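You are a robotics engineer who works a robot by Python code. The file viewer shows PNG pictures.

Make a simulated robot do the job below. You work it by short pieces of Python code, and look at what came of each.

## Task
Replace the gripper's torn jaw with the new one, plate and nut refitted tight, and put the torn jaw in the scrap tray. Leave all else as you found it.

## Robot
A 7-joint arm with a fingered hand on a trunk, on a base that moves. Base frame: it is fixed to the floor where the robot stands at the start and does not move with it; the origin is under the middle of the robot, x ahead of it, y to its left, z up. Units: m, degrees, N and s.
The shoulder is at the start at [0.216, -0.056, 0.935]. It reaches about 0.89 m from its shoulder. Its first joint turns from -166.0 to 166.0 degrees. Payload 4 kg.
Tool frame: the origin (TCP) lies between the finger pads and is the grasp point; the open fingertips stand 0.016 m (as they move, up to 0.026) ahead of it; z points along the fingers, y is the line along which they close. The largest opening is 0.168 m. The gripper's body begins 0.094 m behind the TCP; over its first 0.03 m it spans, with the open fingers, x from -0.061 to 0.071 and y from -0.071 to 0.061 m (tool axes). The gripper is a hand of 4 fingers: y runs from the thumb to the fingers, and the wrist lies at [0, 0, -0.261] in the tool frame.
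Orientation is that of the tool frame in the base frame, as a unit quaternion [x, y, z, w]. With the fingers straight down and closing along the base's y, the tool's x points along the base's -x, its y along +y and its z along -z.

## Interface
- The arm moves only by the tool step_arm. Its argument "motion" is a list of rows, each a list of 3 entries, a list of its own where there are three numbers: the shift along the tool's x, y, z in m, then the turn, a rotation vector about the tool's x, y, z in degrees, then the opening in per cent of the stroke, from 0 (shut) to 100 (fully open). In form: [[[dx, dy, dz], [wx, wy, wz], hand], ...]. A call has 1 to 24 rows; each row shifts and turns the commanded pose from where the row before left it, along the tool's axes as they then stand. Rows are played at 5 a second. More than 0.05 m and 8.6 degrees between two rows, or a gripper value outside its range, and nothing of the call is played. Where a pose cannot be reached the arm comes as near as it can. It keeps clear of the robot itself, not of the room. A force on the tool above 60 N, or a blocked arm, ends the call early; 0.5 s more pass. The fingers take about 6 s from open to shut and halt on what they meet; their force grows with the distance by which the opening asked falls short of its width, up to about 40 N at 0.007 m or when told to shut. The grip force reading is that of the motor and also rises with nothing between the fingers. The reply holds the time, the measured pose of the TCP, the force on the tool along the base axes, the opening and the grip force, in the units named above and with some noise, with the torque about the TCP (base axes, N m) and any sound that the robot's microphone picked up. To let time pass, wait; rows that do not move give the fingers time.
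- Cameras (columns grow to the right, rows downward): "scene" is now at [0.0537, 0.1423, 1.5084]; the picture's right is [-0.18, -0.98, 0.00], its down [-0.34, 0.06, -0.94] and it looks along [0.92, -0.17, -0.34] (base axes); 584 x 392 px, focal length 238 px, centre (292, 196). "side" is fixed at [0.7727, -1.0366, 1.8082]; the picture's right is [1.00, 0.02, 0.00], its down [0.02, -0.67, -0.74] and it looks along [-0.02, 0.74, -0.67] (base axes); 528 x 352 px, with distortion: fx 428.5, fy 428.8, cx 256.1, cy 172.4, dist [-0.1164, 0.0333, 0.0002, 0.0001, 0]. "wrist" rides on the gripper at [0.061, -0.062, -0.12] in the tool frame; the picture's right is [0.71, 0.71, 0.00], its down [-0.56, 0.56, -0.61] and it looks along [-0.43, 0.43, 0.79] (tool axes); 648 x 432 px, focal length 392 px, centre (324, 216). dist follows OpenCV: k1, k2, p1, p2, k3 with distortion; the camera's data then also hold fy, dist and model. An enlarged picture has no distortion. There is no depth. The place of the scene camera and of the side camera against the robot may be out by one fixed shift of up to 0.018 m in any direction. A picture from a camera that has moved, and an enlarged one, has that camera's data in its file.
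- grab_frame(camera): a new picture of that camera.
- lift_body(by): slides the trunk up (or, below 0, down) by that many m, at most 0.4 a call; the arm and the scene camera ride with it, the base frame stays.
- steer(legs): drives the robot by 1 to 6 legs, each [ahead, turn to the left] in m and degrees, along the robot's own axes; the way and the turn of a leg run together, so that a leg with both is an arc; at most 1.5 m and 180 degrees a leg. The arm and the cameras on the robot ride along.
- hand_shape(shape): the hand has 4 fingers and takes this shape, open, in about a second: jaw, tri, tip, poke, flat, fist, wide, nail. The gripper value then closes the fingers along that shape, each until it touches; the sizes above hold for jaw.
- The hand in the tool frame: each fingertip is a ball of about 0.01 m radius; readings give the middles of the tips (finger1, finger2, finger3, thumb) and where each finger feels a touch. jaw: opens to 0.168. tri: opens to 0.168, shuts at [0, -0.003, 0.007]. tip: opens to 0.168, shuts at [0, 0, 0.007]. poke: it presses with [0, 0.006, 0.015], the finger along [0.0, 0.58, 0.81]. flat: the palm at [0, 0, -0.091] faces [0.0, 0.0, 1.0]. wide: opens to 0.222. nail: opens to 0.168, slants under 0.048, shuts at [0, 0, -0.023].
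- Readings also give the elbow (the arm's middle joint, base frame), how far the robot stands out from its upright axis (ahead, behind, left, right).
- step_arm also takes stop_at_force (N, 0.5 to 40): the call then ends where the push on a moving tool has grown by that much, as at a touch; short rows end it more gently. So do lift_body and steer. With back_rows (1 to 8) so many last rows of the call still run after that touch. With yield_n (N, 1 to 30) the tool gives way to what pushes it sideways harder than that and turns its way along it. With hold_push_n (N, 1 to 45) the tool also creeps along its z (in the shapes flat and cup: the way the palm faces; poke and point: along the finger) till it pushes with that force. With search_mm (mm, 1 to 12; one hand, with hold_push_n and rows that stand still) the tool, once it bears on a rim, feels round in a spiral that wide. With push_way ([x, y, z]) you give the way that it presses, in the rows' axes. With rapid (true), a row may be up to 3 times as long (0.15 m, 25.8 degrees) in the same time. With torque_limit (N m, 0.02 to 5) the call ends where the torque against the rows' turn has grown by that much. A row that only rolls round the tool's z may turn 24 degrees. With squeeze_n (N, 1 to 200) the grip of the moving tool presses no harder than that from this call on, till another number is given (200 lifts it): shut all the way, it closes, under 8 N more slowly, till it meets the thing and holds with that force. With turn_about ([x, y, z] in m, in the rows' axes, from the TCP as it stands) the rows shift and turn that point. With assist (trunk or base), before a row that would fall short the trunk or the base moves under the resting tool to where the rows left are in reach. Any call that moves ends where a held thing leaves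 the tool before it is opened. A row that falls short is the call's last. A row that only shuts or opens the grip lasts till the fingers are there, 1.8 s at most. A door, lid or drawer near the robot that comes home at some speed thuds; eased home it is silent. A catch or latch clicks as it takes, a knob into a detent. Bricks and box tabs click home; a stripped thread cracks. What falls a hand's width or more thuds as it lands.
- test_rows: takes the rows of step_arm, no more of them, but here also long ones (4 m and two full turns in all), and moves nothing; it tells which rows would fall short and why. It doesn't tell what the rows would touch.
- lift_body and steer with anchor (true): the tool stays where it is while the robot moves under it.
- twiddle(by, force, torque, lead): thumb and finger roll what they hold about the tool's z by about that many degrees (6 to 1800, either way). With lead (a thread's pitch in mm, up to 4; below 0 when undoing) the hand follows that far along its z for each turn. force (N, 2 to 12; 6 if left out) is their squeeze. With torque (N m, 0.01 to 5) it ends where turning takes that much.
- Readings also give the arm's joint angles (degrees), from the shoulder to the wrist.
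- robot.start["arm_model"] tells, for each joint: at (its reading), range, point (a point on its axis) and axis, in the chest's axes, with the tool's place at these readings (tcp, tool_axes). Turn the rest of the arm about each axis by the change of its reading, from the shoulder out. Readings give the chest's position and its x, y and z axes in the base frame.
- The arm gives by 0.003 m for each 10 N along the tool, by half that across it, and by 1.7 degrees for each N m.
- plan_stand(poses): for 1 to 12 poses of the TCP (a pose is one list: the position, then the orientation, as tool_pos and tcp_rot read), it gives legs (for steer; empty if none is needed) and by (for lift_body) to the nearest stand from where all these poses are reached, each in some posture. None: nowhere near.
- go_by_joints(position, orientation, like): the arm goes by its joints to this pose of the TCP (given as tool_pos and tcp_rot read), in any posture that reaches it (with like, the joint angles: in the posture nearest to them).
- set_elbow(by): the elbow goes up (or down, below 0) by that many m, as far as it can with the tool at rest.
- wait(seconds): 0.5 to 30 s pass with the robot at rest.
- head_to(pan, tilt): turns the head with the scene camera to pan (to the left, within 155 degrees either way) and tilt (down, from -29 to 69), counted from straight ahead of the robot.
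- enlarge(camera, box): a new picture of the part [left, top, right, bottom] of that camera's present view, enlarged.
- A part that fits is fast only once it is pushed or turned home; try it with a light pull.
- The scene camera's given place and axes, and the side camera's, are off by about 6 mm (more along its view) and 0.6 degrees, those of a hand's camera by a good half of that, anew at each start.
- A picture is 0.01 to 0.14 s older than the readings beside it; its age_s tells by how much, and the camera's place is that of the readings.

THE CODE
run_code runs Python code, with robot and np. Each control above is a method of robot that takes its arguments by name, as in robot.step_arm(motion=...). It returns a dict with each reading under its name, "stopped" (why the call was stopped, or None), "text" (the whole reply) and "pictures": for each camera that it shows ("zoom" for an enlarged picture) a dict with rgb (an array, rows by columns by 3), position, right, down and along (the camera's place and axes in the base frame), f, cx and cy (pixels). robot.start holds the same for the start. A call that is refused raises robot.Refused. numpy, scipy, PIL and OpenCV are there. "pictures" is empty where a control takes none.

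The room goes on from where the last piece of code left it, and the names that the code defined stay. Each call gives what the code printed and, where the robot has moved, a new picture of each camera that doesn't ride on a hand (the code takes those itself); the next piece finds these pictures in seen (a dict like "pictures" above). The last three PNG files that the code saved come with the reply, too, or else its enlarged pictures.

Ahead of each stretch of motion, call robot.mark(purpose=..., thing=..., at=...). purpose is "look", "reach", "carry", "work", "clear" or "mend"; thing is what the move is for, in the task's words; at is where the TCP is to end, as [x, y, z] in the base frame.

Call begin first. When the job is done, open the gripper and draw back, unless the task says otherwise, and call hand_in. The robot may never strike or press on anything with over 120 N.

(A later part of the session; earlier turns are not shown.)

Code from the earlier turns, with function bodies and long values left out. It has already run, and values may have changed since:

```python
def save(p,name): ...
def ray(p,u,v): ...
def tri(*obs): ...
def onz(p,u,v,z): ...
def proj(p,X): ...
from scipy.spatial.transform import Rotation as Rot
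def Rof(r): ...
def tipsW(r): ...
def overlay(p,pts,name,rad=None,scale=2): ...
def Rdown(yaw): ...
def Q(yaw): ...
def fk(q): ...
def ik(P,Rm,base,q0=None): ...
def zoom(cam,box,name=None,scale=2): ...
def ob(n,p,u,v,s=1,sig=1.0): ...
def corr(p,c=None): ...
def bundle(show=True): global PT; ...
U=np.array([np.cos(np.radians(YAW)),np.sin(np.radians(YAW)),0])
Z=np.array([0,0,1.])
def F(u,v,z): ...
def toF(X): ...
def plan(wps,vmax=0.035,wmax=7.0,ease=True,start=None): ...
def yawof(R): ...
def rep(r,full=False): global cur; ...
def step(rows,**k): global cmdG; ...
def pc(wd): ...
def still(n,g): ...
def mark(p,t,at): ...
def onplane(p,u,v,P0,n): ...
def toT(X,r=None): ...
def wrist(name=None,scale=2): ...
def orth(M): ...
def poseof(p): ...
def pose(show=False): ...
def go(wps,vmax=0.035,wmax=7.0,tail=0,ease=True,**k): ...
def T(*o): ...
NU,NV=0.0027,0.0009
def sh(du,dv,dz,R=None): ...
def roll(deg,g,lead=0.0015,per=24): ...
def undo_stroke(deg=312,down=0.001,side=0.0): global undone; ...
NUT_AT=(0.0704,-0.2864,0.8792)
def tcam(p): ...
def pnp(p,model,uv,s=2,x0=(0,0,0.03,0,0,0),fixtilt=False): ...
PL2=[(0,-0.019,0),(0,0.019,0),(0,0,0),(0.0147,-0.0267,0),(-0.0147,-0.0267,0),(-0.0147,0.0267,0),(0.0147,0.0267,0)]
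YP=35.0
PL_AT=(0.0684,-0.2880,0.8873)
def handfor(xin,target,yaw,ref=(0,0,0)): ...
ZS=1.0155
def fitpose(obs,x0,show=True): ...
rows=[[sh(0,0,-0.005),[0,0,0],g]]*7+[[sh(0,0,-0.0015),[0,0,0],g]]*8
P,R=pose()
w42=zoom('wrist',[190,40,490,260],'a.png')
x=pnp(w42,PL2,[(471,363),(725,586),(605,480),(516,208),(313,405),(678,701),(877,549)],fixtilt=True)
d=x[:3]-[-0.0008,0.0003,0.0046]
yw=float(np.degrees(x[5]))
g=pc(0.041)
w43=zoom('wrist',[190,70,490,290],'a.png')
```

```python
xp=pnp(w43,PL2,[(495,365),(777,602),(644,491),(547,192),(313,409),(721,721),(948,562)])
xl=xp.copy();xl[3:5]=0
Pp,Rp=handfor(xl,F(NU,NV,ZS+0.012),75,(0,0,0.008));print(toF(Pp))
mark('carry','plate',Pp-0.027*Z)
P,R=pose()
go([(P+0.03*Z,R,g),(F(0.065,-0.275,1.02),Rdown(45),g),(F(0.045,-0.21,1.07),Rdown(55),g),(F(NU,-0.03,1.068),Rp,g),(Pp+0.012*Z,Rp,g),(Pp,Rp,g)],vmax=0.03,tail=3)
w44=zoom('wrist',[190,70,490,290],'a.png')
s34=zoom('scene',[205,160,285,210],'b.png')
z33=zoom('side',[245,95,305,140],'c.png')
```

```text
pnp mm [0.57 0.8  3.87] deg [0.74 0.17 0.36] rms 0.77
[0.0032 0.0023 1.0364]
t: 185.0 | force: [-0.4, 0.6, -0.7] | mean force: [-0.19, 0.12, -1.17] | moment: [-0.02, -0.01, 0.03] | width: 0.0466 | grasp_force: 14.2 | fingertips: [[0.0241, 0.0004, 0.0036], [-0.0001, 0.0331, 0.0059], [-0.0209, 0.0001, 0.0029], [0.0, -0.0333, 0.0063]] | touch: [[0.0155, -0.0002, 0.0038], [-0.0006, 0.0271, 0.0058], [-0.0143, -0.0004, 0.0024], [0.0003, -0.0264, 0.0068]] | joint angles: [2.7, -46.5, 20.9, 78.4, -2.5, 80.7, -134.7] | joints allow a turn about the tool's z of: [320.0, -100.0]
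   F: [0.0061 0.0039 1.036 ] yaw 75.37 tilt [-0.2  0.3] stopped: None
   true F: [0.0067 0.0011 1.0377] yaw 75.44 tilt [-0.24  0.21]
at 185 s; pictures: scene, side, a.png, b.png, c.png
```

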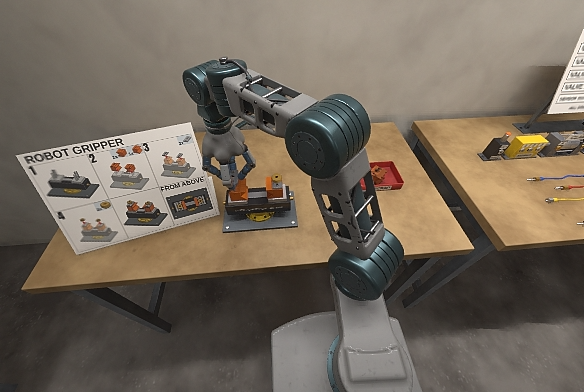

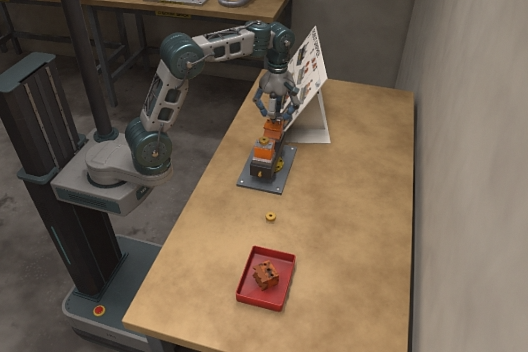

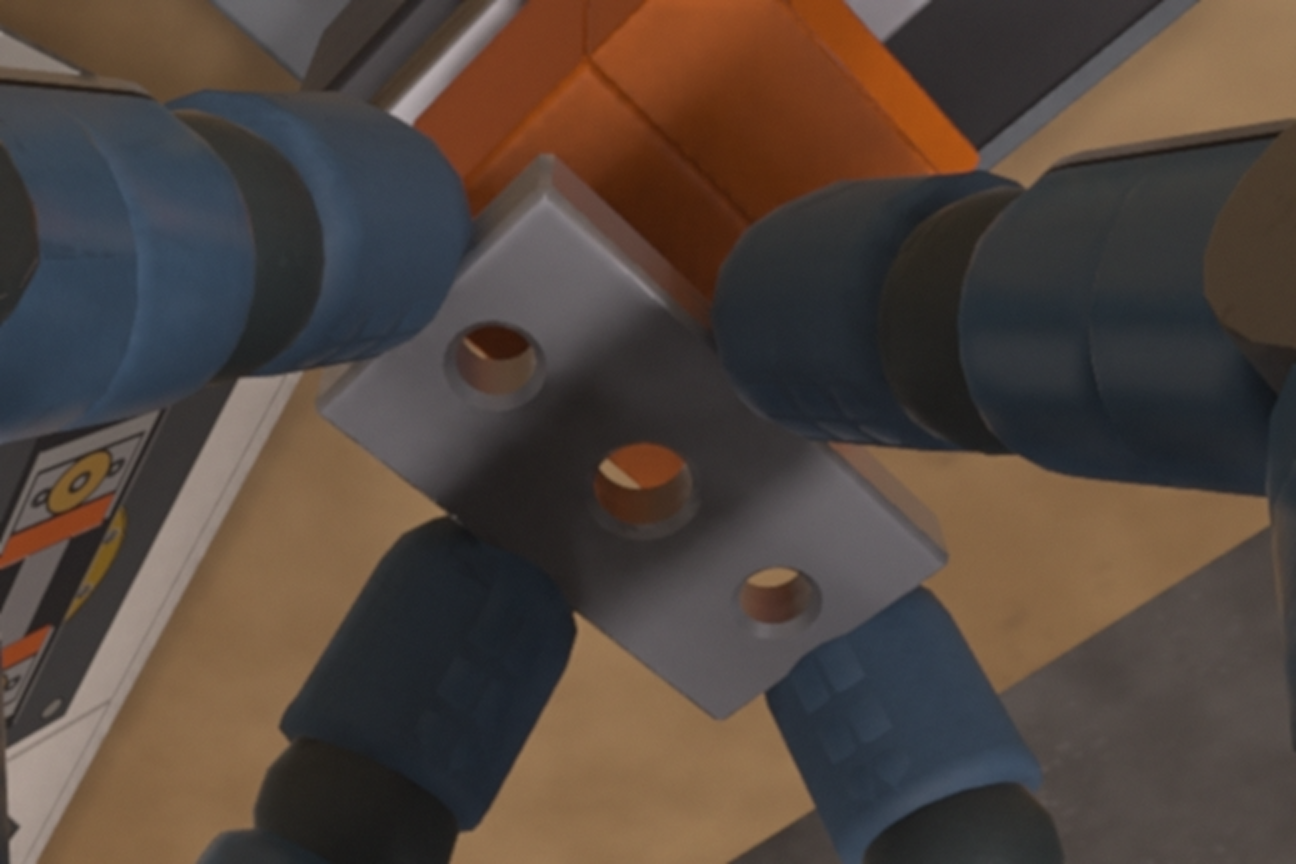

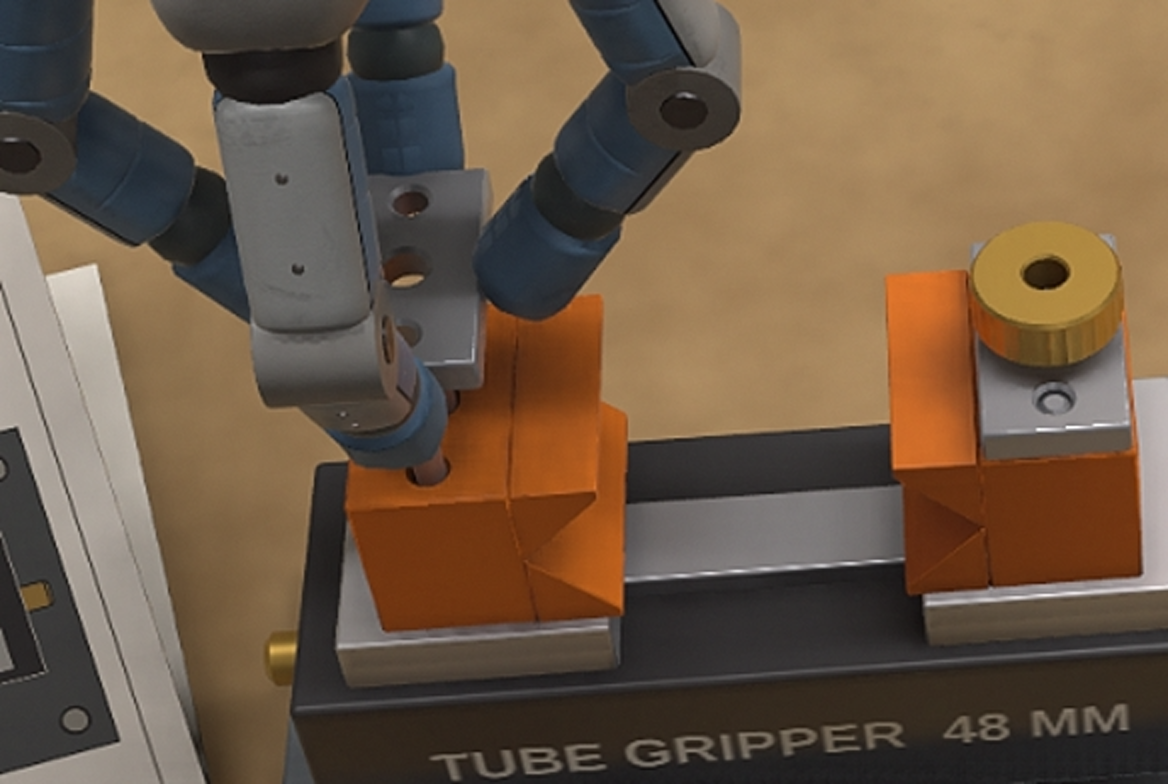

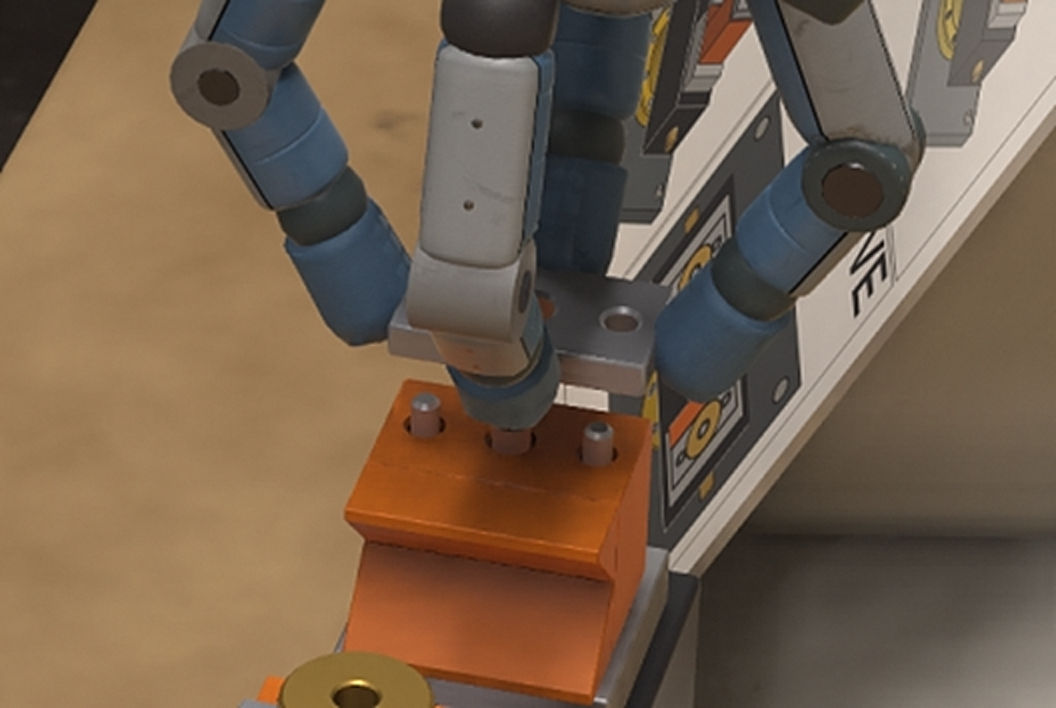

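```python
OFF={}
oo=[(s34,(-15.5,26.8,39),383,630),(s34,(15.6,26.9,39),537,620),(s34,(33.3,26.8,39),624,615),(s34,(33.1,27,0),595,491),(s34,(33.1,-27,0),601,294),(s34,(-15.5,26.8,0),346,506),(s34,(15.5,26.8,0),508,497),
(z33,(33.3,-26.8,39),593,702),(z33,(33.1,27,0),345,513),(z33,(33.1,-27,0),599,556),(z33,(-15.5,-26.8,0),651,419),(z33,(-15.5,26.8,0),404,379),(z33,(0,19,-7.5),425,401),(z33,(0,-19,-7.5),598,428)]
Pa,Ra=fitpose(oo,[NU,NV,0.997])
po=[(s34,(0,-19,0),409,201),(s34,(0,0,0),404,266),(s34,(14.7,-26.7,0),487,169),(s34,(14.7,26.7,0),474,359),(s34,(14.7,26.7,8),480,387),
(z33,(0,-19,0),620,318),(z33,(14.7,-26.7,0),643,365),(z33,(14.7,-26.7,8),641,395),(z33,(14.7,26.7,0),389,324),(z33,(14.7,26.7,8),389,355)]
Pb,Rb=fitpose(po,[NU,NV,1.035])
print('offset',(toF(Pb)-toF(Pa))*1000)
c=tcam(w44);h=Pb[2]-Pa[2]
print('wrist: jaw corner minus nominal',(onz(c,590/2,60/2,xp[2]+h)-xp[:3]-[0.0155,-0.0268,h])*1000)
```

```text
origin F mm [  2.92   1.39 995.85] rot uvz deg [ 0.7  -0.2   0.52] rms 1.27
  origin F mm [   6.35    1.15 1031.38] rot uvz deg [0.64 0.73 0.8 ] rms 1.51
offset [ 3.4297 -0.2417 35.5294]
wrist: jaw corner minus nominal [0.1645 4.05   0.    ]
at 185 s; pictures: none, as the robot has not moved
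```

```python
rows=[[sh(-0.0036,-0.0001,-0.005),[0,0,0.3],g],[sh(0,0,-0.003),[0,0,0],g]]+[[sh(0,0,-0.0015),[0,0,0],g]]*13
r=step(rows,stop_at_force=4);pose(True)
w45=zoom('wrist',[190,70,490,290],'a.png')
s35=zoom('scene',[205,160,285,210],'b.png')
```

```text
t: 188.2 | force: [0.8, 0.5, 1.7] | moment: [-0.04, 0.0, 0.0] | width: 0.0469 | grasp_force: 14.1 | fingertips: [[0.0241, 0.0004, 0.0036], [-0.0005, 0.0339, 0.0068], [-0.0209, 0.0001, 0.0029], [0.0, -0.0333, 0.0063]] | touch: [[0.0178, -0.001, 0.0061], [0.0002, 0.0274, 0.0074], [-0.0138, -0.0002, 0.004], [0.0, -0.0271, 0.006]] | joint angles: [3.7, -48.3, 21.1, 82.5, -1.4, 76.5, -134.4] | joints allow a turn about the tool's z of: [320.0, -40.0] | stopped in row 13: the force on the tool changed by as much as was asked; the commanded pose now lies on the row's line, as far along as the tool got
   F: [0.0027 0.0031 1.0142] yaw 75.05 tilt [-0.25  0.05] stopped: stopped in row 13: the force on the tool changed by as much as was asked; the commanded pose now lies on the row's line, as far along as the tool got
   true F: [0.0031 0.0013 1.0139] yaw 75.07 tilt [-0.19  0.16]
at 188 s; pictures: scene, side, a.png, b.png
```

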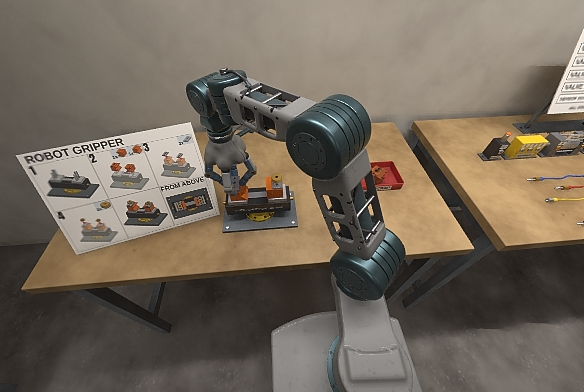

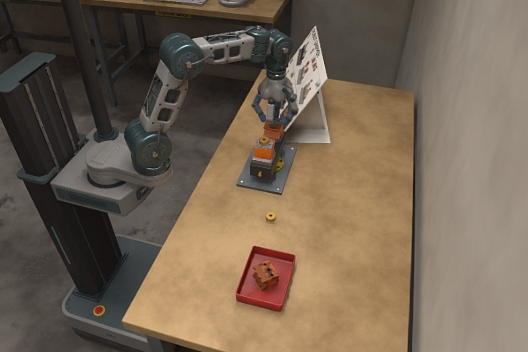

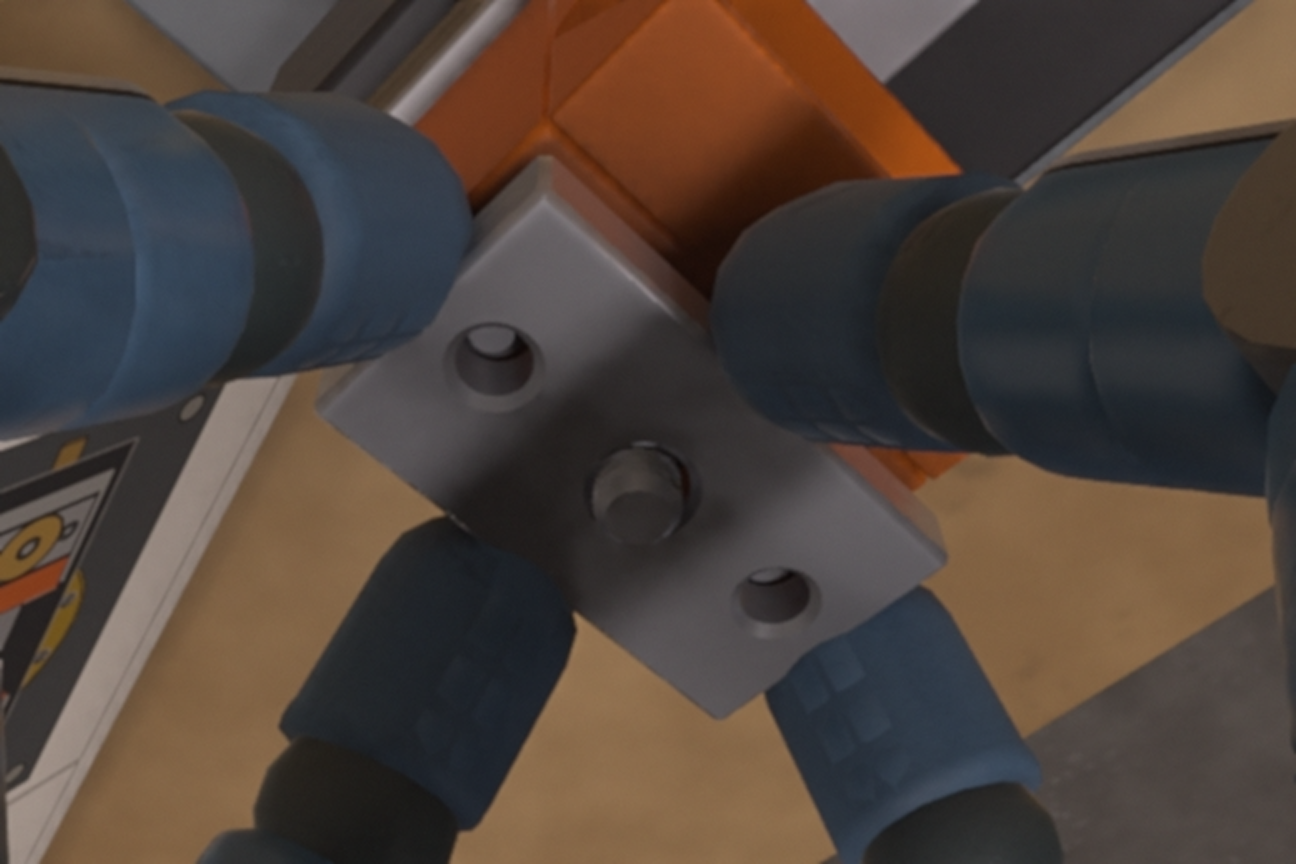

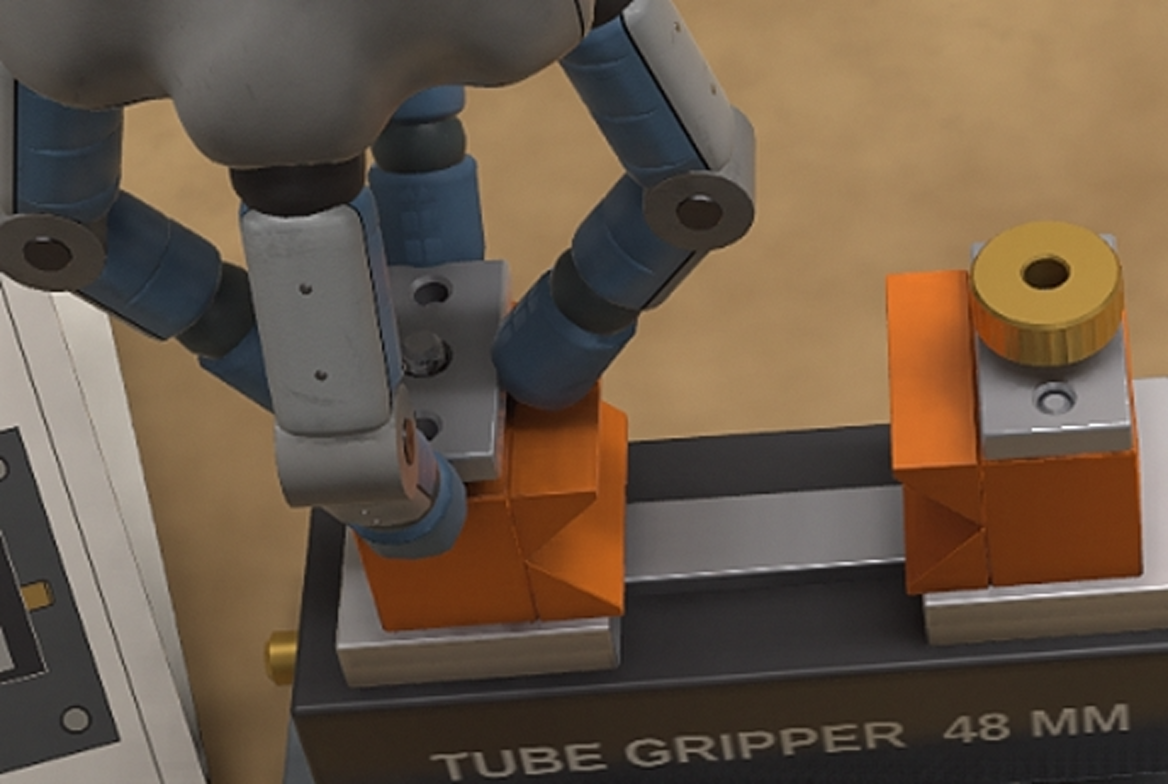

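```python
mark('clear','plate',F(NU,NV,1.06))
g=pc(0.060)
step(still(2,g))
w46=zoom('wrist',[190,70,490,290],'a.png')
s36=zoom('scene',[205,160,285,210],'b.png',1)
```

```text
t: 189.6 | force: [0.2, 0.1, -0.4] | mean force: [0.11, 0.3, 0.53] | moment: [0.01, 0.0, 0.0] | width: 0.0602 | grasp_force: 0.0 | fingertips: [[0.0411, -0.0002, 0.0068], [-0.0001, 0.0399, 0.0067], [-0.0397, -0.0006, 0.0072], [-0.0002, -0.0391, 0.0067]] | joint angles: [3.8, -48.3, 21.1, 82.5, -1.7, 76.4, -134.2] | joints allow a turn about the tool's z of: [320.0, -40.0]
   F: [0.0027 0.0029 1.014 ] yaw 75.05 tilt [-0.25  0.05] stopped: None
at 190 s; pictures: scene, side, a.png, b.png
```

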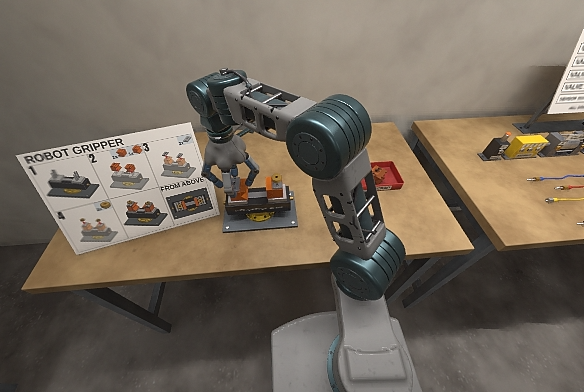

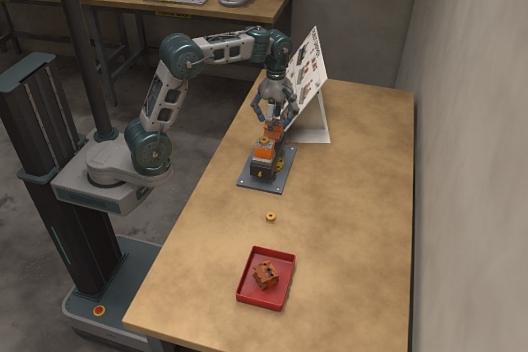

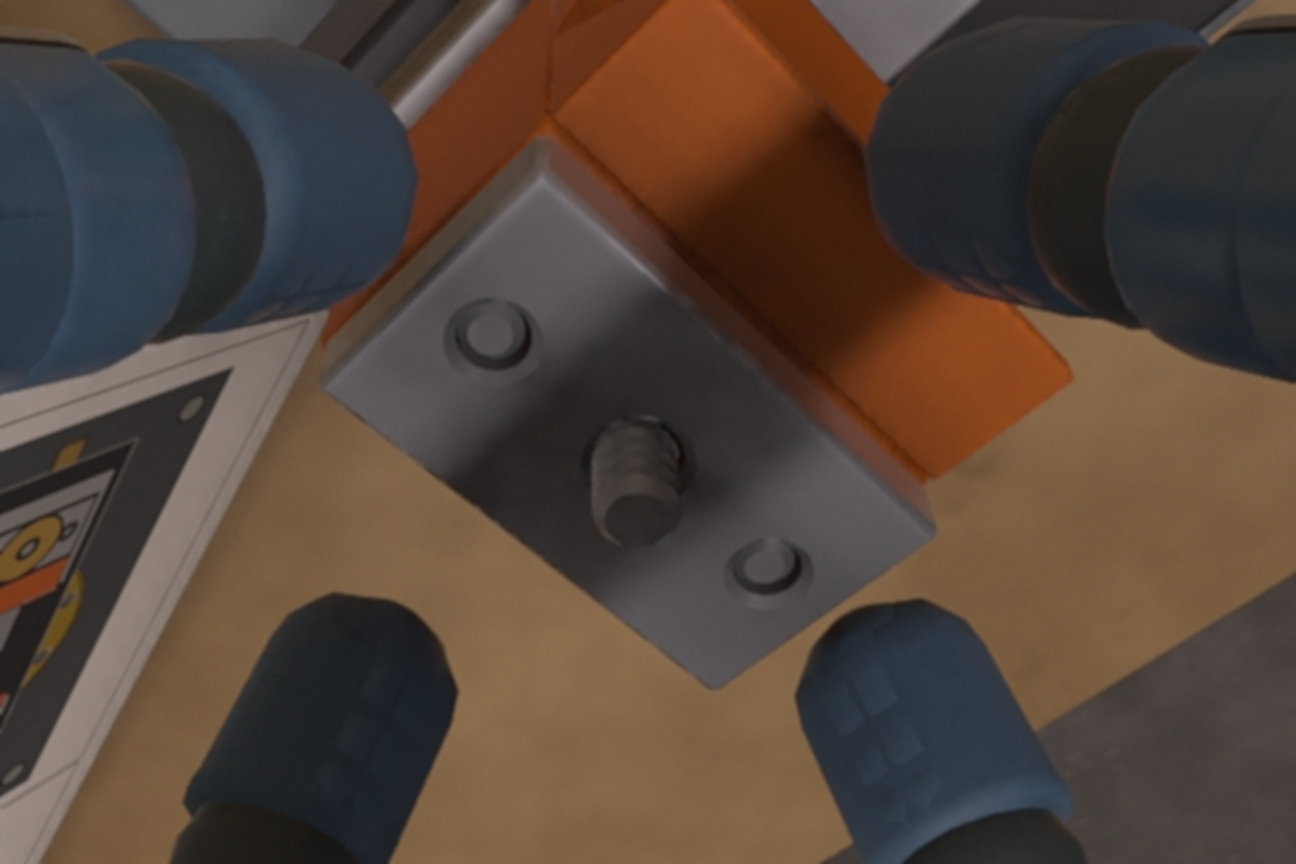

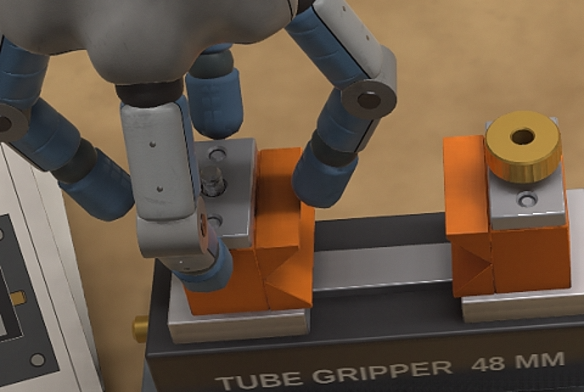

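```python
mark('reach','nut',F(*NUT_AT))
P,R=pose()
g=pc(0.044)
go([(P+0.025*Z,R,pc(0.060)),(F(NU,-0.025,1.068),Rdown(72),g),(F(0.05,-0.20,1.068),Rdown(50),g),(F(0.07,-0.275,1.02),Rdown(42),g),(F(0.0704,-0.2864,0.93),Rdown(40),g),(F(0.0704,-0.2864,0.897),Rdown(40),g)],vmax=0.035,tail=2)
w47=zoom('wrist',[190,70,460,290],'a.png')
s37=zoom('scene',[215,165,275,210],'c.png',1)
```

```text
t: 193.1 | force: [0.6, -0.9, -0.1] | mean force: [-0.17, 0.11, -0.82] | moment: [-0.01, -0.02, -0.02] | width: 0.0437 | grasp_force: 0.1 | fingertips: [[0.0309, -0.0008, 0.0062], [-0.0015, 0.0309, 0.0075], [-0.0319, 0.0002, 0.007], [0.0, -0.0325, 0.0076]] | joint angles: [27.9, -38.9, 22.8, 103.9, 0.1, 53.3, -134.4] | joints allow a turn about the tool's z of: [330.0, -40.0]
   F: [ 0.068  -0.2848  0.901 ] yaw 39.88 tilt [ 0.13 -0.19] stopped: None
   true F: [ 0.0675 -0.286   0.8999] yaw 40.01 tilt [ 0.08 -0.09]
at 193 s; pictures: scene, side, a.png, c.png
```

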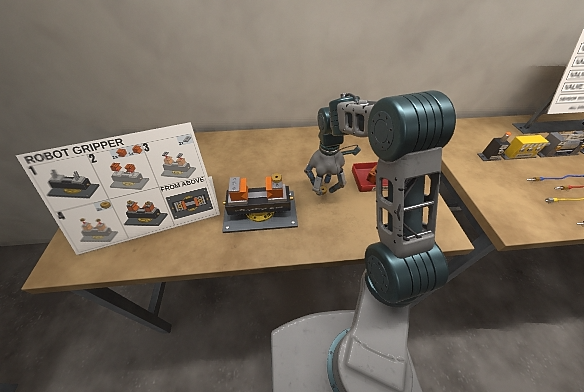

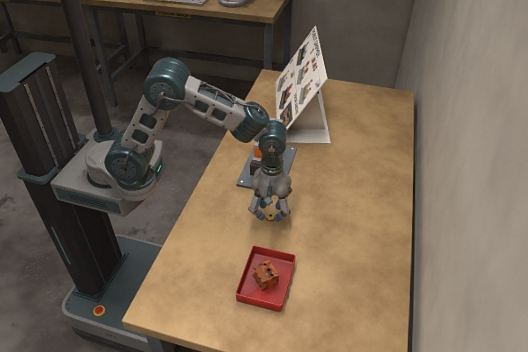

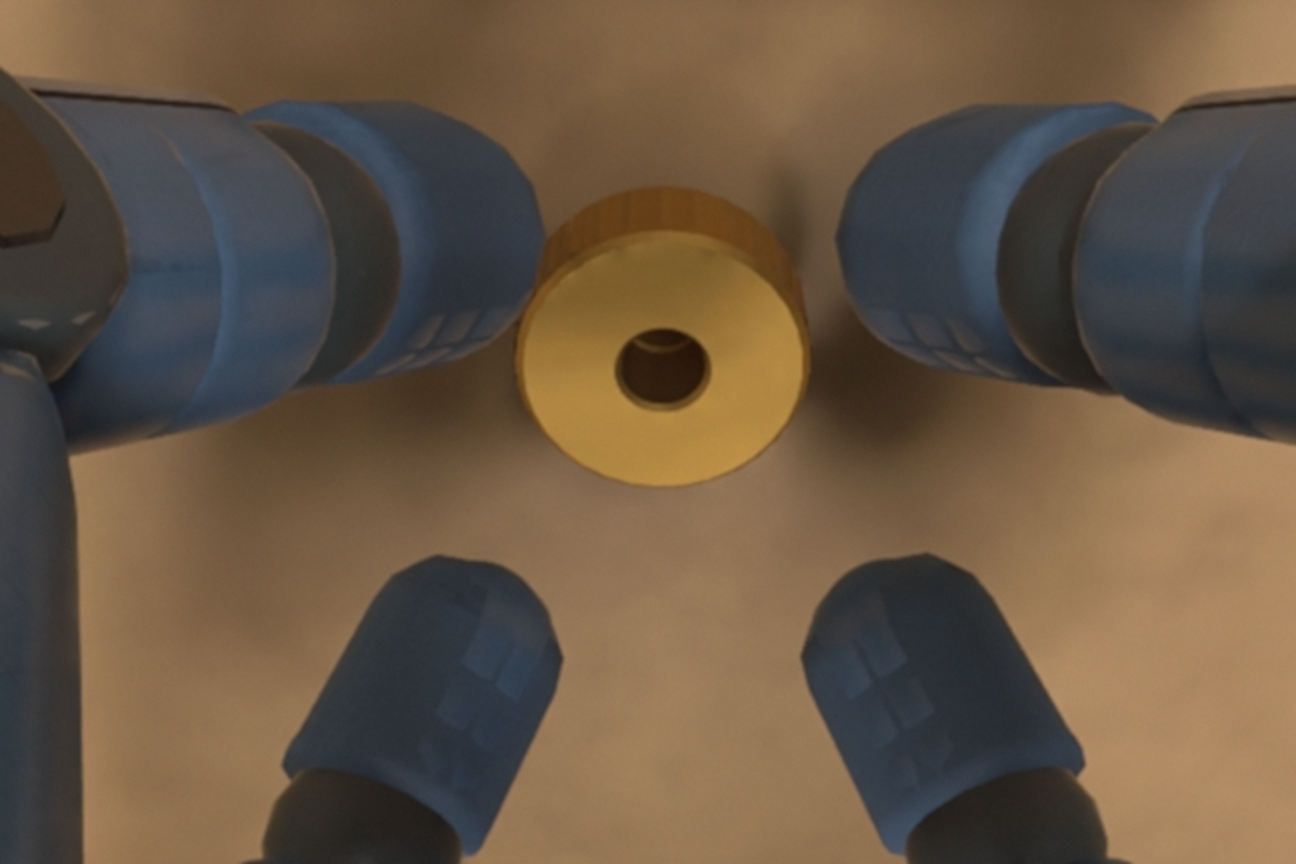

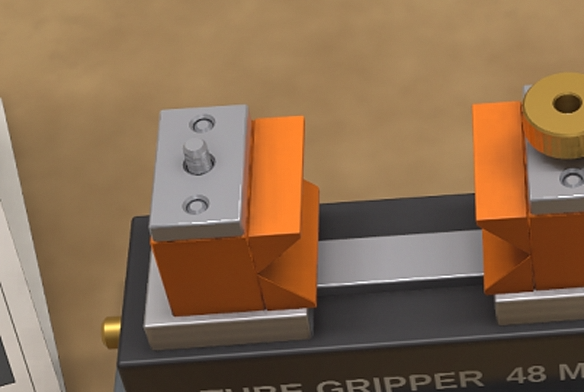

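```python
c=tcam(w47)
ref=onz(c,344.5,244.5,0.004);dep=(ref-c['position'])@c['along']
o,dd=ray(c,663/2,369/2);X=o+dd*(dep*164/147)/(dd@c['along']);print(ref,X,onz(c,663/2,369/2,0.004+0.9005-0.8792))
X=(X+onz(c,663/2,369/2,0.004+0.9005-0.8792))/2
d=X-ref;print(d)
step([[[float(d[0]),float(d[1]),float(d[2]*0.55)],[0,0,0],g],[[0,0,float(d[2]*0.45)],[0,0,0],g]]+still(1,g));
w48=zoom('wrist',[190,70,460,290],'b.png',1)
step(still(3,0),squeeze_n=10);pose(True)
w49=zoom('wrist',[190,70,460,290],'a.png')
```

```text
[-0.0003 -0.0001  0.004 ] [-0.0017 -0.002   0.025 ] [-0.0018 -0.0019  0.0253]
[-0.0014 -0.0018  0.0211]
t: 193.9 | force: [0.1, 0.3, 1.4] | moment: [-0.01, 0.01, 0.01] | width: 0.0437 | grasp_force: 0.1 | fingertips: [[0.0309, -0.0008, 0.0062], [-0.0015, 0.0309, 0.0075], [-0.0319, 0.0002, 0.007], [0.0, -0.0325, 0.0076]] | joint angles: [27.8, -38.7, 25.6, 104.3, 0.1, 50.0, -134.5] | joints allow a turn about the tool's z of: [320.0, -40.0]
   F: [ 0.0706 -0.2857  0.879 ] yaw 39.77 tilt [ 0.07 -0.09] stopped: None
t: 195.8 | force: [-0.1, 0.0, 0.3] | mean force: [-0.1, -0.14, 0.17] | moment: [-0.01, -0.02, 0.01] | width: 0.0238 | grasp_force: 10.1 | fingertips: [[0.0237, -0.0002, 0.0066], [0.0002, 0.0235, 0.0073], [-0.0211, -0.0003, 0.0059], [0.0005, -0.0198, 0.0064]] | touch: [[0.0163, 0.0012, 0.0059], [-0.0001, 0.0168, 0.0078], [-0.014, 0.0012, 0.0061], [0.0011, -0.0128, 0.0072]] | joint angles: [27.8, -38.8, 25.5, 104.4, 0.1, 50.0, -134.5] | joints allow a turn about the tool's z of: [320.0, -40.0]
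   F: [ 0.0702 -0.2858  0.879 ] yaw 39.77 tilt [ 0.07 -0.09] stopped: None
   true F: [ 0.0705 -0.286   0.8783] yaw 39.86 tilt [ 0.02 -0.07]
at 196 s; pictures: scene, side, b.png, a.png
```

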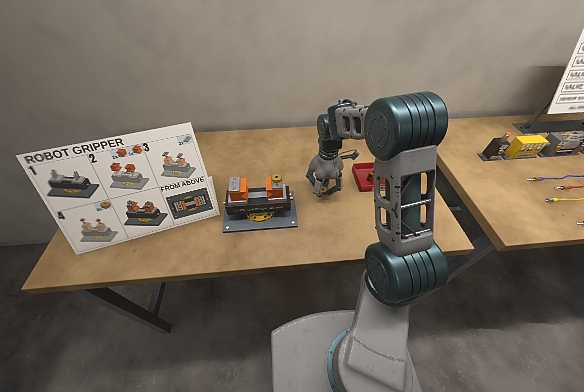

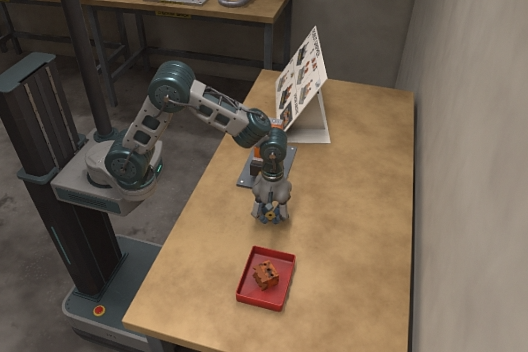

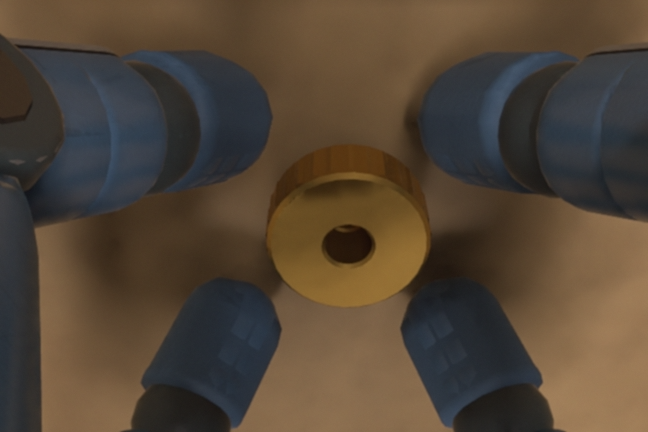

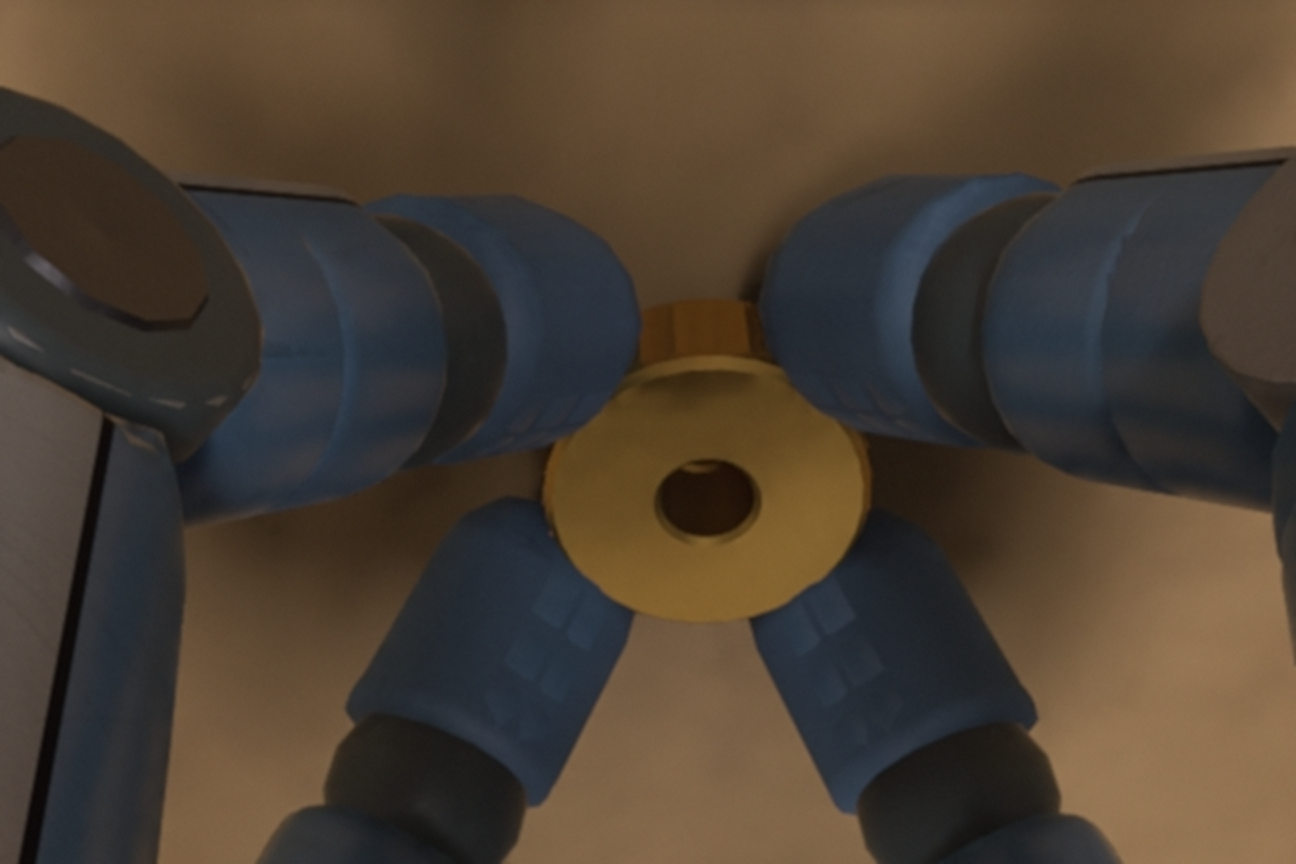

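```python
Rn=Rdown(80);Pn=F(NU,NV,ZS+0.018+0.011)-Rn@np.array([0.0012,0.0017,0])
mark('carry','nut',Pn-0.013*Z)
P,R=pose()
go([(P+0.03*Z,R,0),(F(0.065,-0.275,1.02),Rdown(50),0),(F(0.045,-0.21,1.075),Rdown(60),0),(F(NU,-0.03,1.073),Rn,0),(Pn+0.012*Z-0.002*U,Rn,0),(Pn-0.002*U,Rn,0)],vmax=0.03,tail=3)
w50=zoom('wrist',[190,40,490,260],'a.png')
s38=zoom('scene',[205,160,285,210],'b.png')
z34=zoom('side',[245,95,305,140],'c.png')
```

```text
t: 200.4 | force: [-0.4, -0.3, -1.1] | mean force: [-0.2, 0.03, -1.05] | moment: [0.02, 0.02, -0.02] | width: 0.0235 | grasp_force: 10.3 | fingertips: [[0.022, -0.0002, 0.0059], [0.0002, 0.0235, 0.0073], [-0.0211, -0.0003, 0.0059], [0.0005, -0.0198, 0.0064]] | touch: [[0.0161, 0.0009, 0.0061], [-0.0003, 0.016, 0.0064], [-0.0138, 0.0, 0.0061], [0.001, -0.0137, 0.0076]] | joint angles: [0.9, -45.6, 19.6, 78.6, 0.7, 81.8, -141.6] | joints allow a turn about the tool's z of: [330.0, -30.0]
   F: [0.0026 0.0051 1.0433] yaw 80.18 tilt [ 0.19 -0.13] stopped: None
   true F: [0.0033 0.0045 1.0432] yaw 80.23 tilt [ 0.08 -0.12]
at 200 s; pictures: scene, side, a.png, b.png, c.png
```

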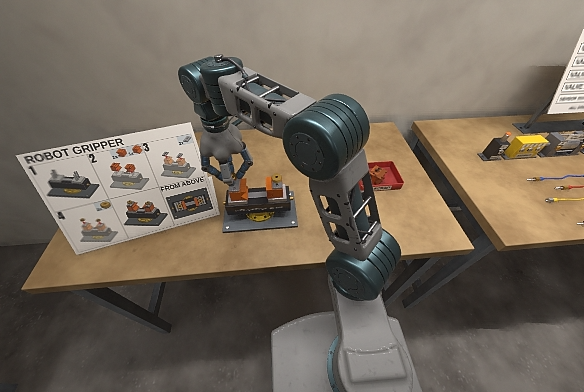

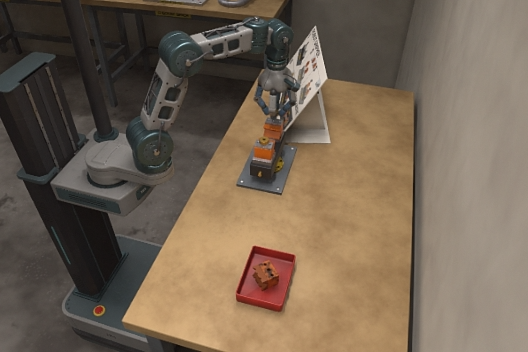

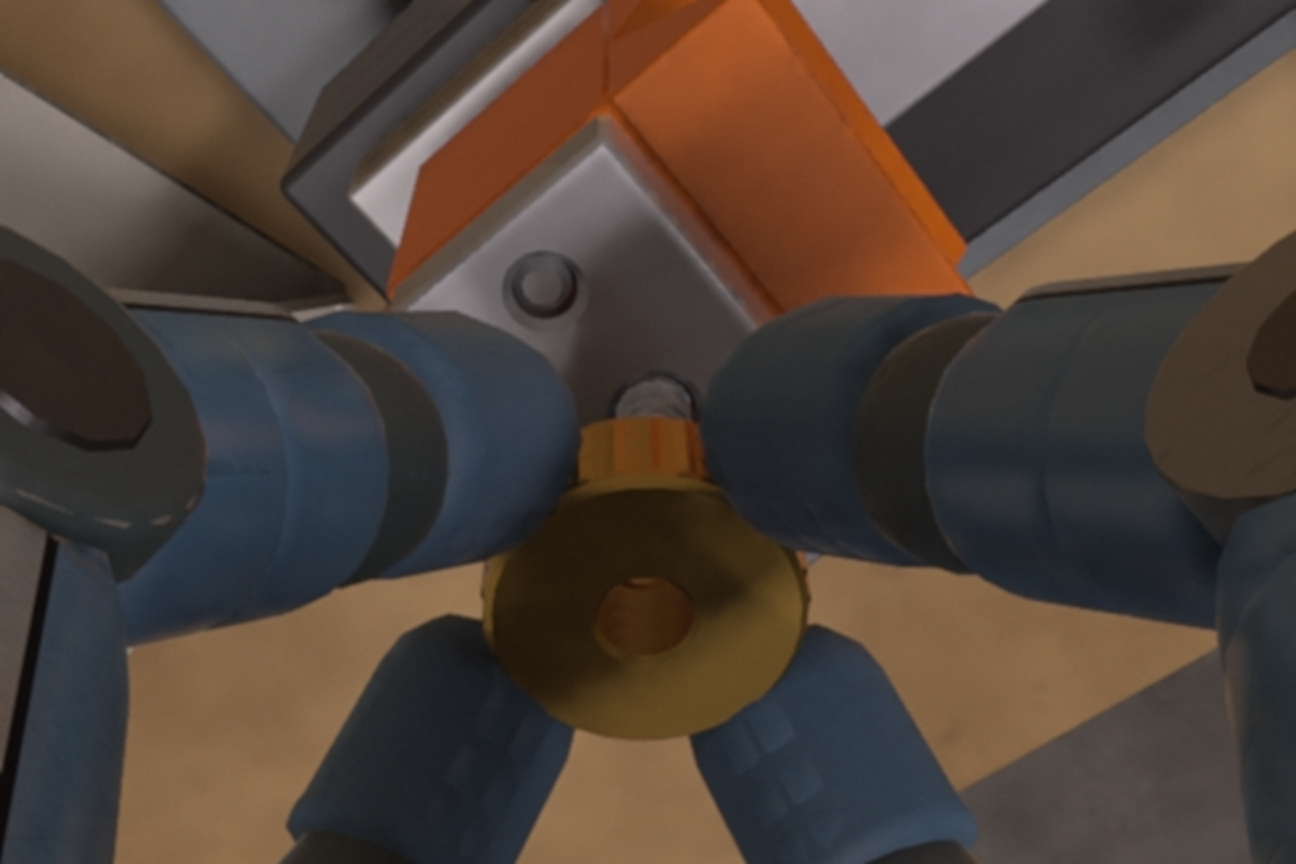

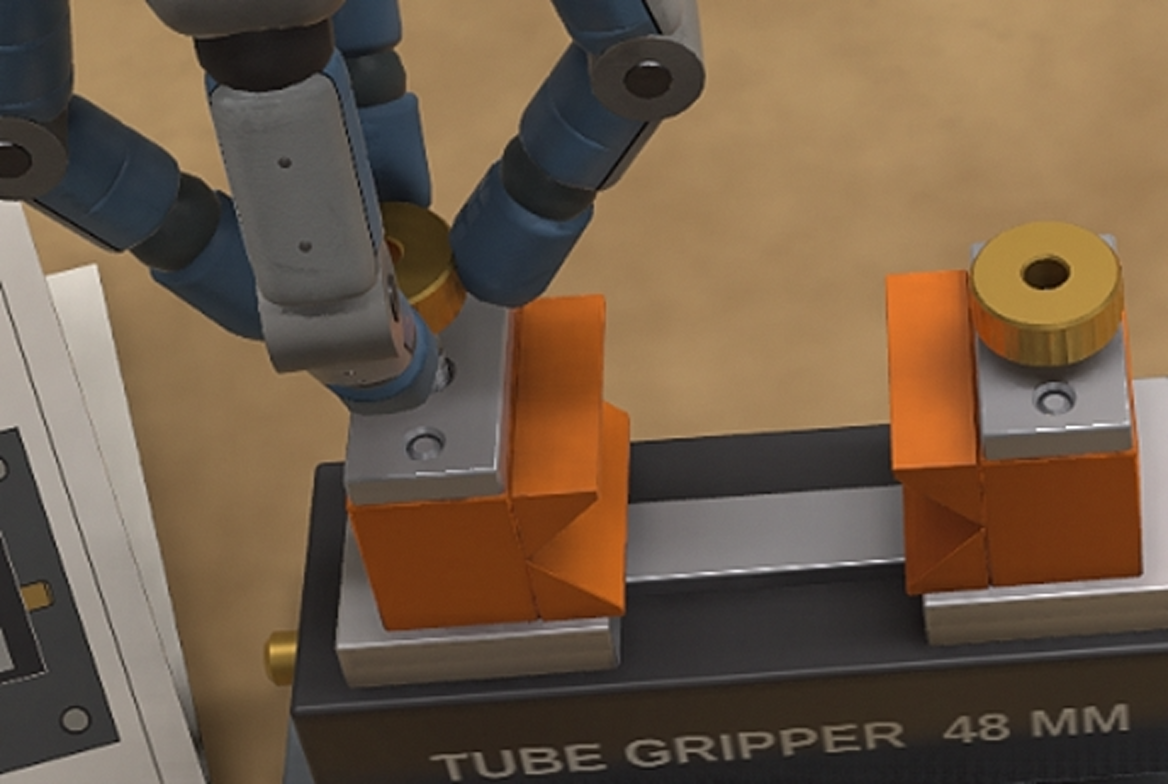

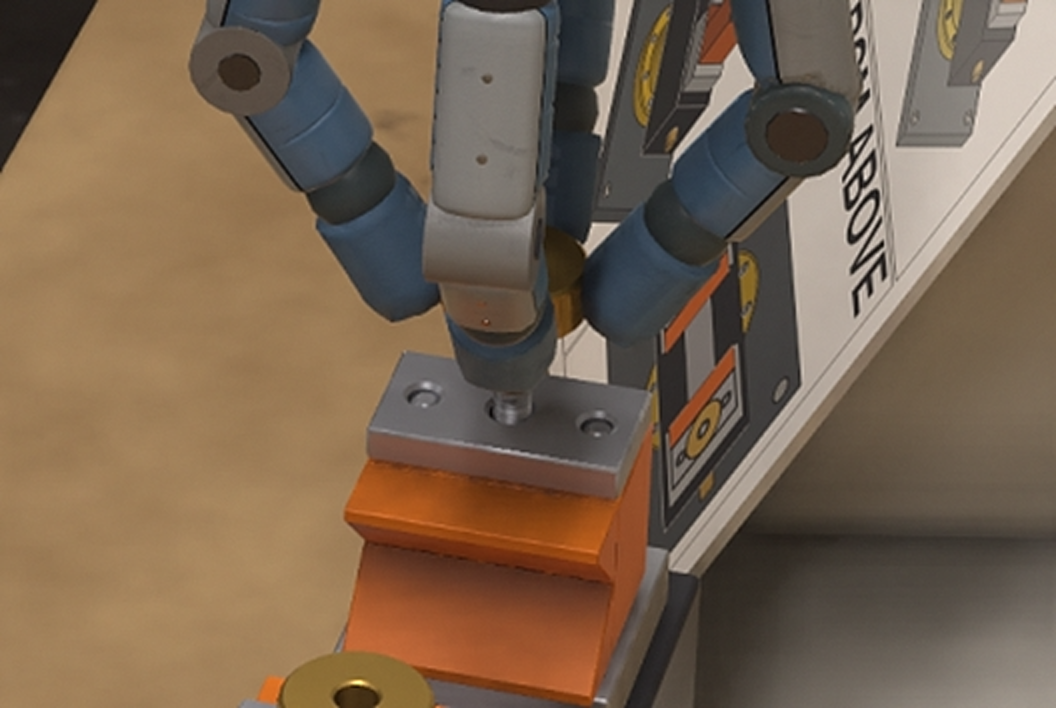

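```python
M=np.array([(0,-19,0.7),(14.7,-26.7,0),(0,0,0),(15.5,-26.8,8),(-15.5,-26.8,8),(-15.5,-26.8,47)])/1000
xs=pnp(w50,M,[(543,291),(604,147),(654,411),(608,97),(386,296),(421,166)],fixtilt=True)
c=tcam(w50)
for z in (0.003,0.004): print('nut',onz(c,645/2,620/2,z)*1000)
for z in (0.039,0.040,0.041): print('dowel',onz(c,543/2,291/2,z+0.0007)*1000-Rot.from_euler('z',5.2,degrees=True).apply([0,-19,0]))
for z in (1.039,1.040,1.041): print(toF(onz(corr(s38),381/2,252/2,z))*1000)
print('ref dowel',toF(onz(corr(s38),424/2,444/2,1.0047))*1000+[19,0,0])
```

```text
pnp mm [ 3.22  1.11 37.81] deg [0.  0.  5.1] rms 2.20
nut [0.1051 1.3886 3.    ]
nut [-0.3691  1.9174  4.    ]
dowel [ 2.5729  1.948  39.7   ]
dowel [ 2.2408  2.228  40.7   ]
dowel [ 1.9087  2.5081 41.7   ]
[   2.9107    3.7454 1039.    ]
[   1.9018    3.4909 1040.    ]
[   0.893     3.2364 1041.    ]
ref dowel [   2.6006    0.6255 1004.7   ]
at 200 s; pictures: none, as the robot has not moved
```

```python
rows=[[[0.0029,-0.0001,0.003],[0,0,0],0],[[0,0,0.003],[0,0,0],0]]+[[[0,0,0.001],[0,0,0],0]]*10
r=step(rows,stop_at_force=3);pose(True)
w51=zoom('wrist',[190,40,490,260],'a.png')
s39=zoom('scene',[205,160,285,210],'b.png')
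```

```text
t: 202.5 | force: [4.1, 2.0, -0.8] | moment: [0.02, -0.05, -0.02] | width: 0.0235 | grasp_force: 9.9 | fingertips: [[0.022, -0.0002, 0.0059], [0.0009, 0.0231, 0.006], [-0.0211, -0.0003, 0.0059], [0.0002, -0.0215, 0.0075]] | touch: [[0.0147, 0.0018, 0.0061], [-0.0013, 0.0166, 0.0078], [-0.0145, -0.0003, 0.006], [0.0009, -0.0144, 0.0071]] | joint angles: [1.9, -46.5, 19.4, 81.0, 0.7, 79.5, -141.7] | joints allow a turn about the tool's z of: [330.0, -30.0] | stopped in row 8: the force on the tool changed by as much as was asked; the commanded pose now lies on the row's line, as far along as the tool got
   F: [0.0034 0.0008 1.0347] yaw 80.18 tilt [ 0.25 -0.04] stopped: stopped in row 8: the force on the tool changed by as much as was asked; the commanded pose now lies on the row's line, as far along as the tool got
   true F: [ 0.0035 -0.0016  1.0343] yaw 80.26 tilt [ 0.31 -0.04]
at 203 s; pictures: scene, side, a.png, b.png
```

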